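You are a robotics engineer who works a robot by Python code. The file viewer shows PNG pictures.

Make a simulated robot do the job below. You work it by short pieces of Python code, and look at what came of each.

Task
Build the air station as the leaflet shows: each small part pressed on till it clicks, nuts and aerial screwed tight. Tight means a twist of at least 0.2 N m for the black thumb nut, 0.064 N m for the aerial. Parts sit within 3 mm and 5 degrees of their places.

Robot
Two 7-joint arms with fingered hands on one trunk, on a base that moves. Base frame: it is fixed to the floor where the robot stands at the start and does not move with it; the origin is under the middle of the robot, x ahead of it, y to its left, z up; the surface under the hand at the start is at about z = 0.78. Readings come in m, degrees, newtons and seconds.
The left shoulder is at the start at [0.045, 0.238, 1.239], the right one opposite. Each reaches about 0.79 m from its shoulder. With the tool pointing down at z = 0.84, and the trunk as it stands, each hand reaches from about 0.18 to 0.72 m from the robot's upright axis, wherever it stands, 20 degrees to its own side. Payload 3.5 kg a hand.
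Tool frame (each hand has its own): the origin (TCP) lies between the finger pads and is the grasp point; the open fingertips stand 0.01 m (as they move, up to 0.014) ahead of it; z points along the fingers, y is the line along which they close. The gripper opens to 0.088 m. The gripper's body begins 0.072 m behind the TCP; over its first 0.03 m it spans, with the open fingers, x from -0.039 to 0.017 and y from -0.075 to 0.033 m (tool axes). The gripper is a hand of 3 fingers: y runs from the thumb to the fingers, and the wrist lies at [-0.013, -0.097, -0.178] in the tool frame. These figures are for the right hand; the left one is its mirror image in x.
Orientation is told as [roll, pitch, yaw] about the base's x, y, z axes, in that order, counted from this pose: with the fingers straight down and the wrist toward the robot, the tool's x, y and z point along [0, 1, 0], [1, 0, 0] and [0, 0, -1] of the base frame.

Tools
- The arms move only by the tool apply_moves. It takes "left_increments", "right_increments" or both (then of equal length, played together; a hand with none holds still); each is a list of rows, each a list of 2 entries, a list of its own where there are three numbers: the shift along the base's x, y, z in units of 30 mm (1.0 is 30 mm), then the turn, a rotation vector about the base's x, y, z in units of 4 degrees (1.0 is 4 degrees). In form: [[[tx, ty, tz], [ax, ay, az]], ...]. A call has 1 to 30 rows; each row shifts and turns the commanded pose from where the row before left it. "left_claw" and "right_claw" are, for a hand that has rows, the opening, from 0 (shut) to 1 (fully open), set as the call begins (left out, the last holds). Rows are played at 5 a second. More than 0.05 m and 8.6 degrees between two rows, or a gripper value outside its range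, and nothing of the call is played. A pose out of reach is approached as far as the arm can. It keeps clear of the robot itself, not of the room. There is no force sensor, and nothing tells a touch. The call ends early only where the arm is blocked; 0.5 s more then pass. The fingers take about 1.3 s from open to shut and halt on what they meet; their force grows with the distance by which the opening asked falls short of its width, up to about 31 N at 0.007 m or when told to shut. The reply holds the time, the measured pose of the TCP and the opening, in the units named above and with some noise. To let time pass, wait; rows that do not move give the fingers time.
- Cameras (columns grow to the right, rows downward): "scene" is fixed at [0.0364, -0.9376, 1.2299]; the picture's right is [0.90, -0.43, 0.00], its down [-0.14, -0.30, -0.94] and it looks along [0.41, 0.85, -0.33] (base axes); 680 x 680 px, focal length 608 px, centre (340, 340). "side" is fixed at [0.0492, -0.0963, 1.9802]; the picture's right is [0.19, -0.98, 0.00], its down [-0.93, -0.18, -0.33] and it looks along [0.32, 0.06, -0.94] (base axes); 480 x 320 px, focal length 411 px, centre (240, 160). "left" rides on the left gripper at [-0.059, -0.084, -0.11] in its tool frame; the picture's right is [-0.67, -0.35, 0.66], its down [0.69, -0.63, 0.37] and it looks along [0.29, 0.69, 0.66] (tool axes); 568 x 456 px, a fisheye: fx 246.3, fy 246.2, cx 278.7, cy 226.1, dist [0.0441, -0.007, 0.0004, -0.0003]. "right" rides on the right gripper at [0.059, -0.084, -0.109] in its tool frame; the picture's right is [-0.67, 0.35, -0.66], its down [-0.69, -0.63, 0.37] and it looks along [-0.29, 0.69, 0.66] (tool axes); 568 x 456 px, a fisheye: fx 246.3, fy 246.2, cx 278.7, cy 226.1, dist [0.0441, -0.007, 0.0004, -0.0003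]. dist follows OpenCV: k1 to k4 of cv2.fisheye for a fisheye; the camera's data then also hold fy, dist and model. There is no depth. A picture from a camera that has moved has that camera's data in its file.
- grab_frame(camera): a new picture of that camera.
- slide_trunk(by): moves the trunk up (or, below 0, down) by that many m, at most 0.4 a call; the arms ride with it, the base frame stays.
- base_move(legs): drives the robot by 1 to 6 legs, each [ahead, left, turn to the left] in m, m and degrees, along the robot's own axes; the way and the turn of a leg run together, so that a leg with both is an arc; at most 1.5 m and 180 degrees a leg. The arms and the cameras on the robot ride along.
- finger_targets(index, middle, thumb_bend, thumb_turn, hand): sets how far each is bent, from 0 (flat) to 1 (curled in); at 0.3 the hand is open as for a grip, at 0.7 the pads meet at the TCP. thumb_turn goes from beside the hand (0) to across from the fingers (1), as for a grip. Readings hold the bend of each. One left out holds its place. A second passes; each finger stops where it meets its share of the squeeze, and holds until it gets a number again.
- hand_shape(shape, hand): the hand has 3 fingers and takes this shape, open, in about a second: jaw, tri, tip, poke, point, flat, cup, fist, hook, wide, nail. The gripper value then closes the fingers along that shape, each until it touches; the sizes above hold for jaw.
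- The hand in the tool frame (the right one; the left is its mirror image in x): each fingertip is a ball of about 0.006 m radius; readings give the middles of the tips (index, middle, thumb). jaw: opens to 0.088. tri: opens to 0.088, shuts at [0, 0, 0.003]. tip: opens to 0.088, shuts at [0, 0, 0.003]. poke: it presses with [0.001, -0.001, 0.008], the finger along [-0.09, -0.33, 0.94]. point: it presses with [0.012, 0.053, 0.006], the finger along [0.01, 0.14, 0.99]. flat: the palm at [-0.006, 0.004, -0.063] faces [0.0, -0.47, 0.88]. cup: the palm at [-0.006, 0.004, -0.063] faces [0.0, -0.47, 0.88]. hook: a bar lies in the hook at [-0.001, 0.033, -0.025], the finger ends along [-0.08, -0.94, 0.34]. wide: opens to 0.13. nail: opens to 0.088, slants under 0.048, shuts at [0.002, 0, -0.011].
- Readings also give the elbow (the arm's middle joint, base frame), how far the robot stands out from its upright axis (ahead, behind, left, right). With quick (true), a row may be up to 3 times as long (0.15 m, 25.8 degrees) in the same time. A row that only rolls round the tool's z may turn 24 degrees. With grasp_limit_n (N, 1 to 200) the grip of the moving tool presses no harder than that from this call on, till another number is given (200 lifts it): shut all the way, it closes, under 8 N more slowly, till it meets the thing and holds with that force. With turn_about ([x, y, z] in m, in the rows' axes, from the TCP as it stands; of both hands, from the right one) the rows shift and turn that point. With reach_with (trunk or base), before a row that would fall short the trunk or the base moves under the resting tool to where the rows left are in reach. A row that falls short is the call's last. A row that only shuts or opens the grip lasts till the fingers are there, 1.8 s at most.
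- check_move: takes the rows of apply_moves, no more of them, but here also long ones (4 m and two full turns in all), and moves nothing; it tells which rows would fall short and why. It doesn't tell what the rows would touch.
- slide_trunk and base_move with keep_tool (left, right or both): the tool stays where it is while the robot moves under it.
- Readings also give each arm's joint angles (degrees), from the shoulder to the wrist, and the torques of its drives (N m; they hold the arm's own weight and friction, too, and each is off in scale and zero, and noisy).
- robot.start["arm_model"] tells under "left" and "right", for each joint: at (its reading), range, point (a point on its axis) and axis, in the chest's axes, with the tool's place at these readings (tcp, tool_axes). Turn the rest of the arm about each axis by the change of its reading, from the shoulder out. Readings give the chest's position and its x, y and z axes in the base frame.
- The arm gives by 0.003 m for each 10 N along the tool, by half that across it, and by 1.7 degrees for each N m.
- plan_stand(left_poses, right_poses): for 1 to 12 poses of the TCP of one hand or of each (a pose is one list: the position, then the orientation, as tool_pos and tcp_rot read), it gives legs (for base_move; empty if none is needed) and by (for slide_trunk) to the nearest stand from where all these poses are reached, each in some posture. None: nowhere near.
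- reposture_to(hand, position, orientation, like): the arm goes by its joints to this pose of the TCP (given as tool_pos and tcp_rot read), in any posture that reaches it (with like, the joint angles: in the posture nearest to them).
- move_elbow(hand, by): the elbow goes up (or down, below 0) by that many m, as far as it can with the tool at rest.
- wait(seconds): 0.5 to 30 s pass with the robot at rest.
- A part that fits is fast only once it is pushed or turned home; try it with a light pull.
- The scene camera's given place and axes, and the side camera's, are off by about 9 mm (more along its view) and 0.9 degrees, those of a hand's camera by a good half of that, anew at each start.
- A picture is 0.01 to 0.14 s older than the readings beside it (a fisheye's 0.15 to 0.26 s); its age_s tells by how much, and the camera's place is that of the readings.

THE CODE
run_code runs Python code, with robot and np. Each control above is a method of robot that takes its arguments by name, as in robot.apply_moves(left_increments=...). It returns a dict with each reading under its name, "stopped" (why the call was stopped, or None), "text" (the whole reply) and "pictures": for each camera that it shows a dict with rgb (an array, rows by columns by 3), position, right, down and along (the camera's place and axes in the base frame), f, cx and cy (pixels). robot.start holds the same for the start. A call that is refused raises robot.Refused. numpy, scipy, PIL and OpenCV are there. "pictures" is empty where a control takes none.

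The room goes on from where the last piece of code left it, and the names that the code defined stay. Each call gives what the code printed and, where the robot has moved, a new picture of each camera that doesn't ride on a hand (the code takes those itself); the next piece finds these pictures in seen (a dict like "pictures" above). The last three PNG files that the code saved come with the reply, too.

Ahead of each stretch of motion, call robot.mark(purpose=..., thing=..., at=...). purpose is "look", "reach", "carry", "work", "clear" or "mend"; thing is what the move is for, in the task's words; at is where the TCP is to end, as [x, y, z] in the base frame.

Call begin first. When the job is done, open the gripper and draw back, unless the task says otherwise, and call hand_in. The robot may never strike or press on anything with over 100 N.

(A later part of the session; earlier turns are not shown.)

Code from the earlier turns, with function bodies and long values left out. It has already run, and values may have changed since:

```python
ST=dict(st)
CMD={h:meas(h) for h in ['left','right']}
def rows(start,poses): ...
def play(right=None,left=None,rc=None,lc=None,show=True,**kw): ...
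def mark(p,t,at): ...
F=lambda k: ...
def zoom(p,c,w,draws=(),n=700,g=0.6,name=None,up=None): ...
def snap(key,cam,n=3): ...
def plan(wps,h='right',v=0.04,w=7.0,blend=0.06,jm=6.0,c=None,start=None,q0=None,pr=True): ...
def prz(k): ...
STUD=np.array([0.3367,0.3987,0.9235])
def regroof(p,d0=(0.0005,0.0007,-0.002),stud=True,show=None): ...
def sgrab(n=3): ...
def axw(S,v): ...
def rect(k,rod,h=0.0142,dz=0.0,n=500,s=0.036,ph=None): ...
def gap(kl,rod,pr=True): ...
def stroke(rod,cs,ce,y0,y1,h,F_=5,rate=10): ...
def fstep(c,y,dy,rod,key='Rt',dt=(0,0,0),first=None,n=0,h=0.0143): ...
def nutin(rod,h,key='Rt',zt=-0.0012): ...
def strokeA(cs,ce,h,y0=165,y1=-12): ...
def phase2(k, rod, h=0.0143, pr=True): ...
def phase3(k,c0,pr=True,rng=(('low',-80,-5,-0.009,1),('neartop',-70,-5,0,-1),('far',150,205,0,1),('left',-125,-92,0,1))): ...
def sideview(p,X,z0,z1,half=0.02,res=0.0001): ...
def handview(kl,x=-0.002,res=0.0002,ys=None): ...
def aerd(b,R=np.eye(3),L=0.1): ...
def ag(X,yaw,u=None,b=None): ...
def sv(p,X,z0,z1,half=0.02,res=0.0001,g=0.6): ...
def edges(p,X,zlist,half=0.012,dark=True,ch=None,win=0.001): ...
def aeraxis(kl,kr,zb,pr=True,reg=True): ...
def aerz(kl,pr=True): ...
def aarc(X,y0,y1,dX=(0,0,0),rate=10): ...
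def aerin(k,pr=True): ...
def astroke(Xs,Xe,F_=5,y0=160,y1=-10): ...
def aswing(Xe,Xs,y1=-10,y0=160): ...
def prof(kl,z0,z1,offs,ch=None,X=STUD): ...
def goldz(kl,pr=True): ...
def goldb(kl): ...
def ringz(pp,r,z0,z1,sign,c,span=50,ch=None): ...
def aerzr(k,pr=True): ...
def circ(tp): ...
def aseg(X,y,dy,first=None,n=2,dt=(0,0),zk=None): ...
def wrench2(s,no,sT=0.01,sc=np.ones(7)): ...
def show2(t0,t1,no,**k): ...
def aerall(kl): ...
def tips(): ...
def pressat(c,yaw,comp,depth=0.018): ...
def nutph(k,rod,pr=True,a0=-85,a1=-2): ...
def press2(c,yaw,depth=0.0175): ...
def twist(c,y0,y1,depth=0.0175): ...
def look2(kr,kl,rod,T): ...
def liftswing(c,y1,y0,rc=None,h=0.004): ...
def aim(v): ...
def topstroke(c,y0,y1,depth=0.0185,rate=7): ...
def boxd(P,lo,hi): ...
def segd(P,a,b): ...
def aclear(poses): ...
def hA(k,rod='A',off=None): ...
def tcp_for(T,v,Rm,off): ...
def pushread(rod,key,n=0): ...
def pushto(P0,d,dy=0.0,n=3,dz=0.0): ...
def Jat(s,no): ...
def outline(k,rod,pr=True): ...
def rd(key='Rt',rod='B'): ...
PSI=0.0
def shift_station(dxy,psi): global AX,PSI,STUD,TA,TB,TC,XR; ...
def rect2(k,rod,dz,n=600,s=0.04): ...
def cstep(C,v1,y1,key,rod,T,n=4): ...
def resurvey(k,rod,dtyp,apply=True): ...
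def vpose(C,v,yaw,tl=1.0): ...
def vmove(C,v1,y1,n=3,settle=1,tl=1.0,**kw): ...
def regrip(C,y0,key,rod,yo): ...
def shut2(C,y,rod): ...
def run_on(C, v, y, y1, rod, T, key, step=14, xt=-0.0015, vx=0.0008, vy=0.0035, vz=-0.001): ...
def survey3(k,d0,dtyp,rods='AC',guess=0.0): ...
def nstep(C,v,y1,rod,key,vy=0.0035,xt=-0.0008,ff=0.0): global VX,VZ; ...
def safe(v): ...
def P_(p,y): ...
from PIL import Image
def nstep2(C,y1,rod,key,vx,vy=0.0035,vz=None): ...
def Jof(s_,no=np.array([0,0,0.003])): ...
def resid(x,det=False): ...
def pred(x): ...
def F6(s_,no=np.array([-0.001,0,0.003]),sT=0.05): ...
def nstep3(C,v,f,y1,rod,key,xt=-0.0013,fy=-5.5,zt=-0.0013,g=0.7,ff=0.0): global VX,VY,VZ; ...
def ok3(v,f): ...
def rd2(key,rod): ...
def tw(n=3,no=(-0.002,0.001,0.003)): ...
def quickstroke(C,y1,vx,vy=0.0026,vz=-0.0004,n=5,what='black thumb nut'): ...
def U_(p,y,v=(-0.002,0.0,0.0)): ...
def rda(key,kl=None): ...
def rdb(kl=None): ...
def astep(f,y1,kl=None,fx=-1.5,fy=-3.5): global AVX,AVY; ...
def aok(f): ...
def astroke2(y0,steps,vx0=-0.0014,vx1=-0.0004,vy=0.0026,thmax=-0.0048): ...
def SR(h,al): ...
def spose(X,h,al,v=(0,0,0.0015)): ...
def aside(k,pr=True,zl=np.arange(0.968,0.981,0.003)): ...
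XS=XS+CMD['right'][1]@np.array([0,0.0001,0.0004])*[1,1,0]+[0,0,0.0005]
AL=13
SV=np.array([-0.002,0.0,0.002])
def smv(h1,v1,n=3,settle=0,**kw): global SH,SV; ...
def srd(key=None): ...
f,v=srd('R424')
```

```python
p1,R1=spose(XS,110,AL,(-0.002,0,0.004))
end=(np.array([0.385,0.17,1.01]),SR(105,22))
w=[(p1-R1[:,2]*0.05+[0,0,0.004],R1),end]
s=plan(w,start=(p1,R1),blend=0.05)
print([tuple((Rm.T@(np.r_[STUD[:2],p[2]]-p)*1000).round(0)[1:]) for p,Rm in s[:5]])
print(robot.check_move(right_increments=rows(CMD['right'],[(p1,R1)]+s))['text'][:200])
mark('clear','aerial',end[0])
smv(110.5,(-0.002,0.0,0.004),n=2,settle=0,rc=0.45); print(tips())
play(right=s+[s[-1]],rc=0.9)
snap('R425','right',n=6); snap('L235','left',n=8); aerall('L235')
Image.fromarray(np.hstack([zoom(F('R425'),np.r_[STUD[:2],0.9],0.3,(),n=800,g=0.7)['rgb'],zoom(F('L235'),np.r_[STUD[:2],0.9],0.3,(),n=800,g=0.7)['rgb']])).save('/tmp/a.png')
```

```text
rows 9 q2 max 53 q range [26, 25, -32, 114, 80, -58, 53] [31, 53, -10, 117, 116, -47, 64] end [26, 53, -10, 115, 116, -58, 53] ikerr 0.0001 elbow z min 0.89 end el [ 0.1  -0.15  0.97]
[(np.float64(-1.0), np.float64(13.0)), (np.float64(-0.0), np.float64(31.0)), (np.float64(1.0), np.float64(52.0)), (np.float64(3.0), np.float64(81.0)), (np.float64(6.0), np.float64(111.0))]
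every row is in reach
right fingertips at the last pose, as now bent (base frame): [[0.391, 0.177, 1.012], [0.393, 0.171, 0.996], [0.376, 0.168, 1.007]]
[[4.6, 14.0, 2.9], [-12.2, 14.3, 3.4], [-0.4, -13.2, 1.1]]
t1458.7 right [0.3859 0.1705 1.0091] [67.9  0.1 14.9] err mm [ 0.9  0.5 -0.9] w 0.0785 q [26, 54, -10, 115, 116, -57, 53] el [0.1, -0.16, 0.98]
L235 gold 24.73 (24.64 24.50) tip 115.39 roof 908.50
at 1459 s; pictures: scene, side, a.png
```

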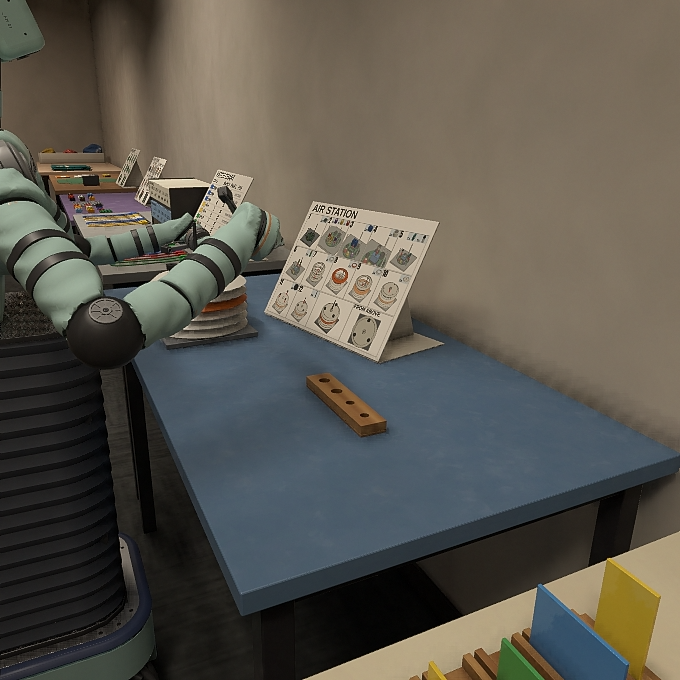

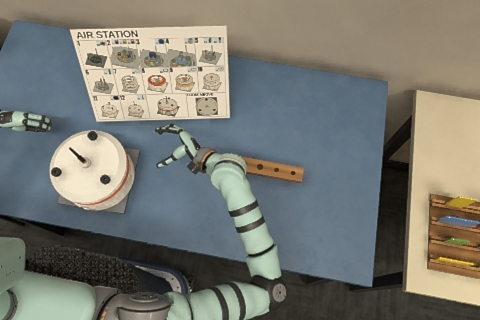

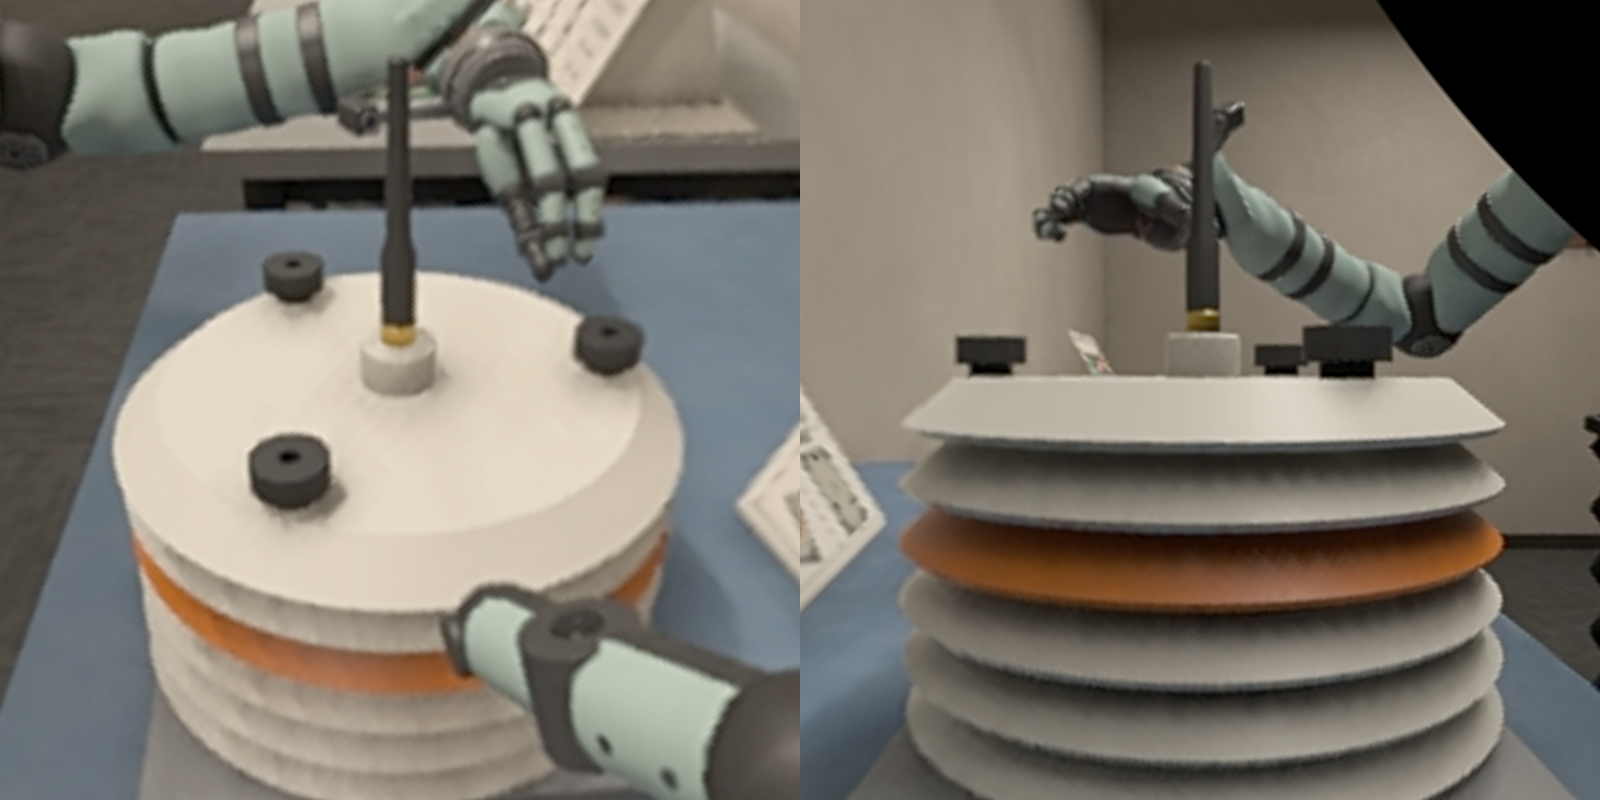

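```python
for r_ in 'BC':
    try: outline('R425',r_)
    except Exception as e: print(r_,e)
print('PSI',PSI,regroof(F('R425')))
pL,RL=CMD['left']; endL=(pL+np.array([-0.02,0.07,0.09]),RL)
sL=plan([endL],h='left'); print(robot.check_move(left_increments=rows(CMD['left'],sL))['text'][:150])
mark('clear','air station',endL[0])
play(left=sL+[sL[-1]]*2,lc=1.0)
a=robot.start['pictures']['side']['rgb']; b_=robot.grab_frame(camera='side')['pictures']['side']['rgb']
Image.fromarray(np.hstack([a,b_])).resize((1920,640),Image.LANCZOS).save('/tmp/a.png')
snap('L236','left',n=4)
Image.fromarray(zoom(F('L236'),np.r_[STUD[:2],0.89],0.34,(),n=800,g=0.7)['rgb']).save('/tmp/b.png')
```

```text
R425 n 99 phase 10.5 rest [ 0.21  0.42 12.61 11.17] rms 0.22
R425 n 44 phase 14.5 rest [-4.29  2.07 18.6   9.12] rms 0.11
reg mm [ 0.7 -2.4 -1.6] n 122 med 0.58 | PSI 2.4191333307827803 [ 0.0007 -0.0024 -0.0016  0.      0.      0.    ]
rows 5 q2 max 50 q range [25, 37, 2, 85, 136, -98, -47] [25, 50, 9, 88, 150, -90, -37] end [25, 50, 9, 88, 150, -98, -37] ikerr 0.0000 elbow z min 0.92 end el [0.1  0.78 0.96]
every row is in reach
left fingertips at the last pose, as now bent (base frame): [[0.404, 0.6, 0.976], [0.418, 0.604, 0.976], [0.403, 0.624, 0.956]]
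t1460.8 left [0.4063 0.615  0.9694] [  0.1 -40.2 -75. ] err mm [ 0.6  0.7 -0.9] w 0.0853 q [24, 51, 8, 88, 151, -96, -38] el [0.09, 0.78, 0.97]
at 1461 s; pictures: scene, side, a.png, b.png
```

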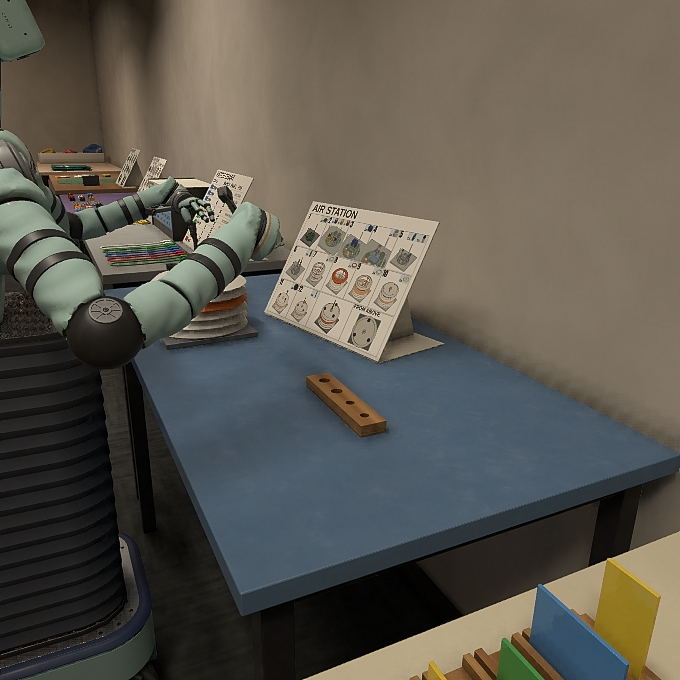

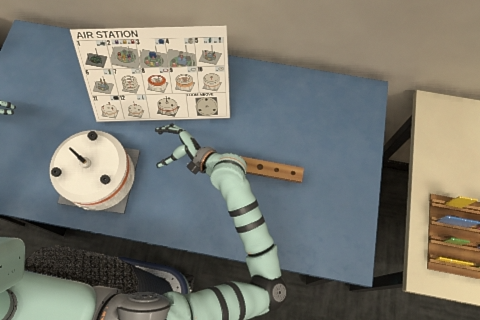

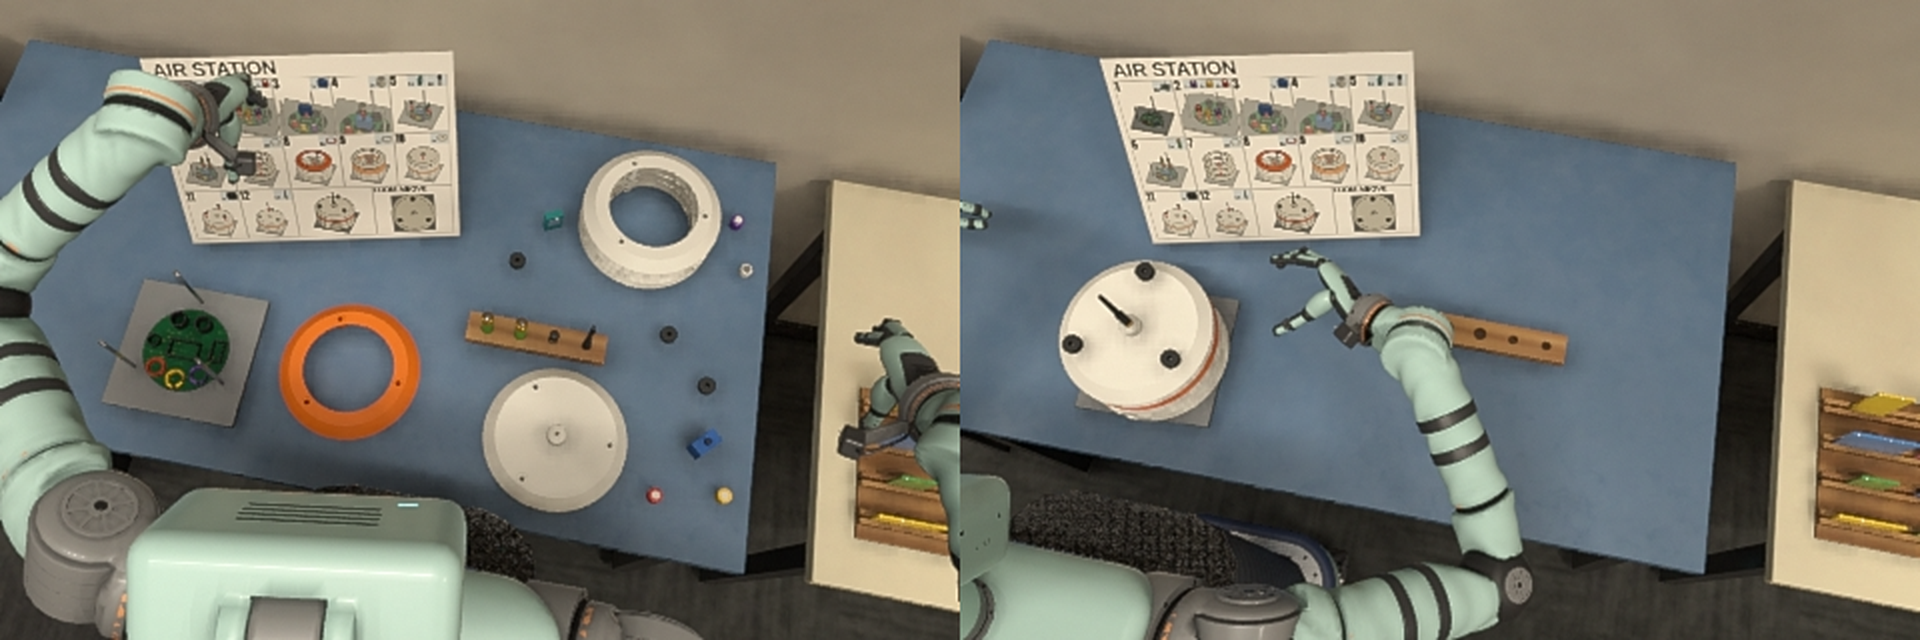

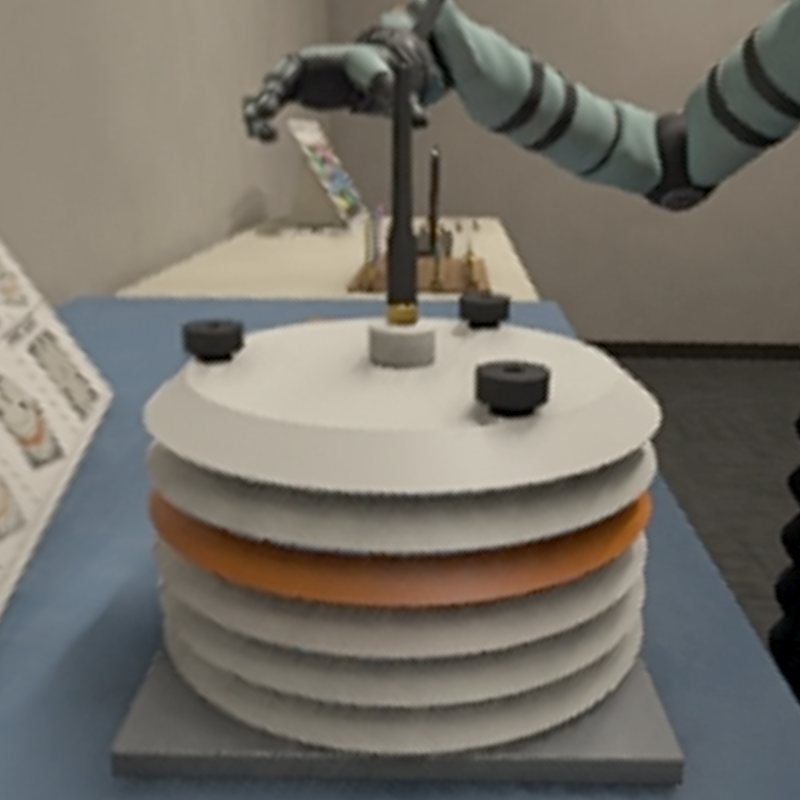

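```python
for k,r_ in (('R410','B'),('R418','B'),('R420','B'),('R422','B'),('R418','A'),('R419','A'),('R422','A')):
    try: print(r_,end=' '); outline(k,r_)
    except Exception as e: print(k,e)
```

```text
B R410 n 47 phase 17.2 rest [ 0.58 -0.41 12.92  9.  ] rms 0.12
B R418 n 47 phase 16.5 rest [ 0.35 -0.11 12.92  9.  ] rms 0.08
B R420 n 58 phase 14.7 rest [-0.76  0.54 12.97  9.  ] rms 0.22
B R422 n 37 phase 18.1 rest [ 1.36 -0.09 13.34  9.46] rms 0.09
A R418 n 74 phase 26.6 rest [ 2.11 -1.54 12.14  9.  ] rms 0.44
A R419 n 47 phase 13.4 rest [ 9301.5  31164.77 32536.75     9.  ] rms 0.19
A R422 n 67 phase 15.7 rest [ 1.04 -2.64 12.32  9.01] rms 0.46
at 1461 s; pictures: none, as the robot has not moved
```

Request:
hand_in()

```text
Handed in.
```

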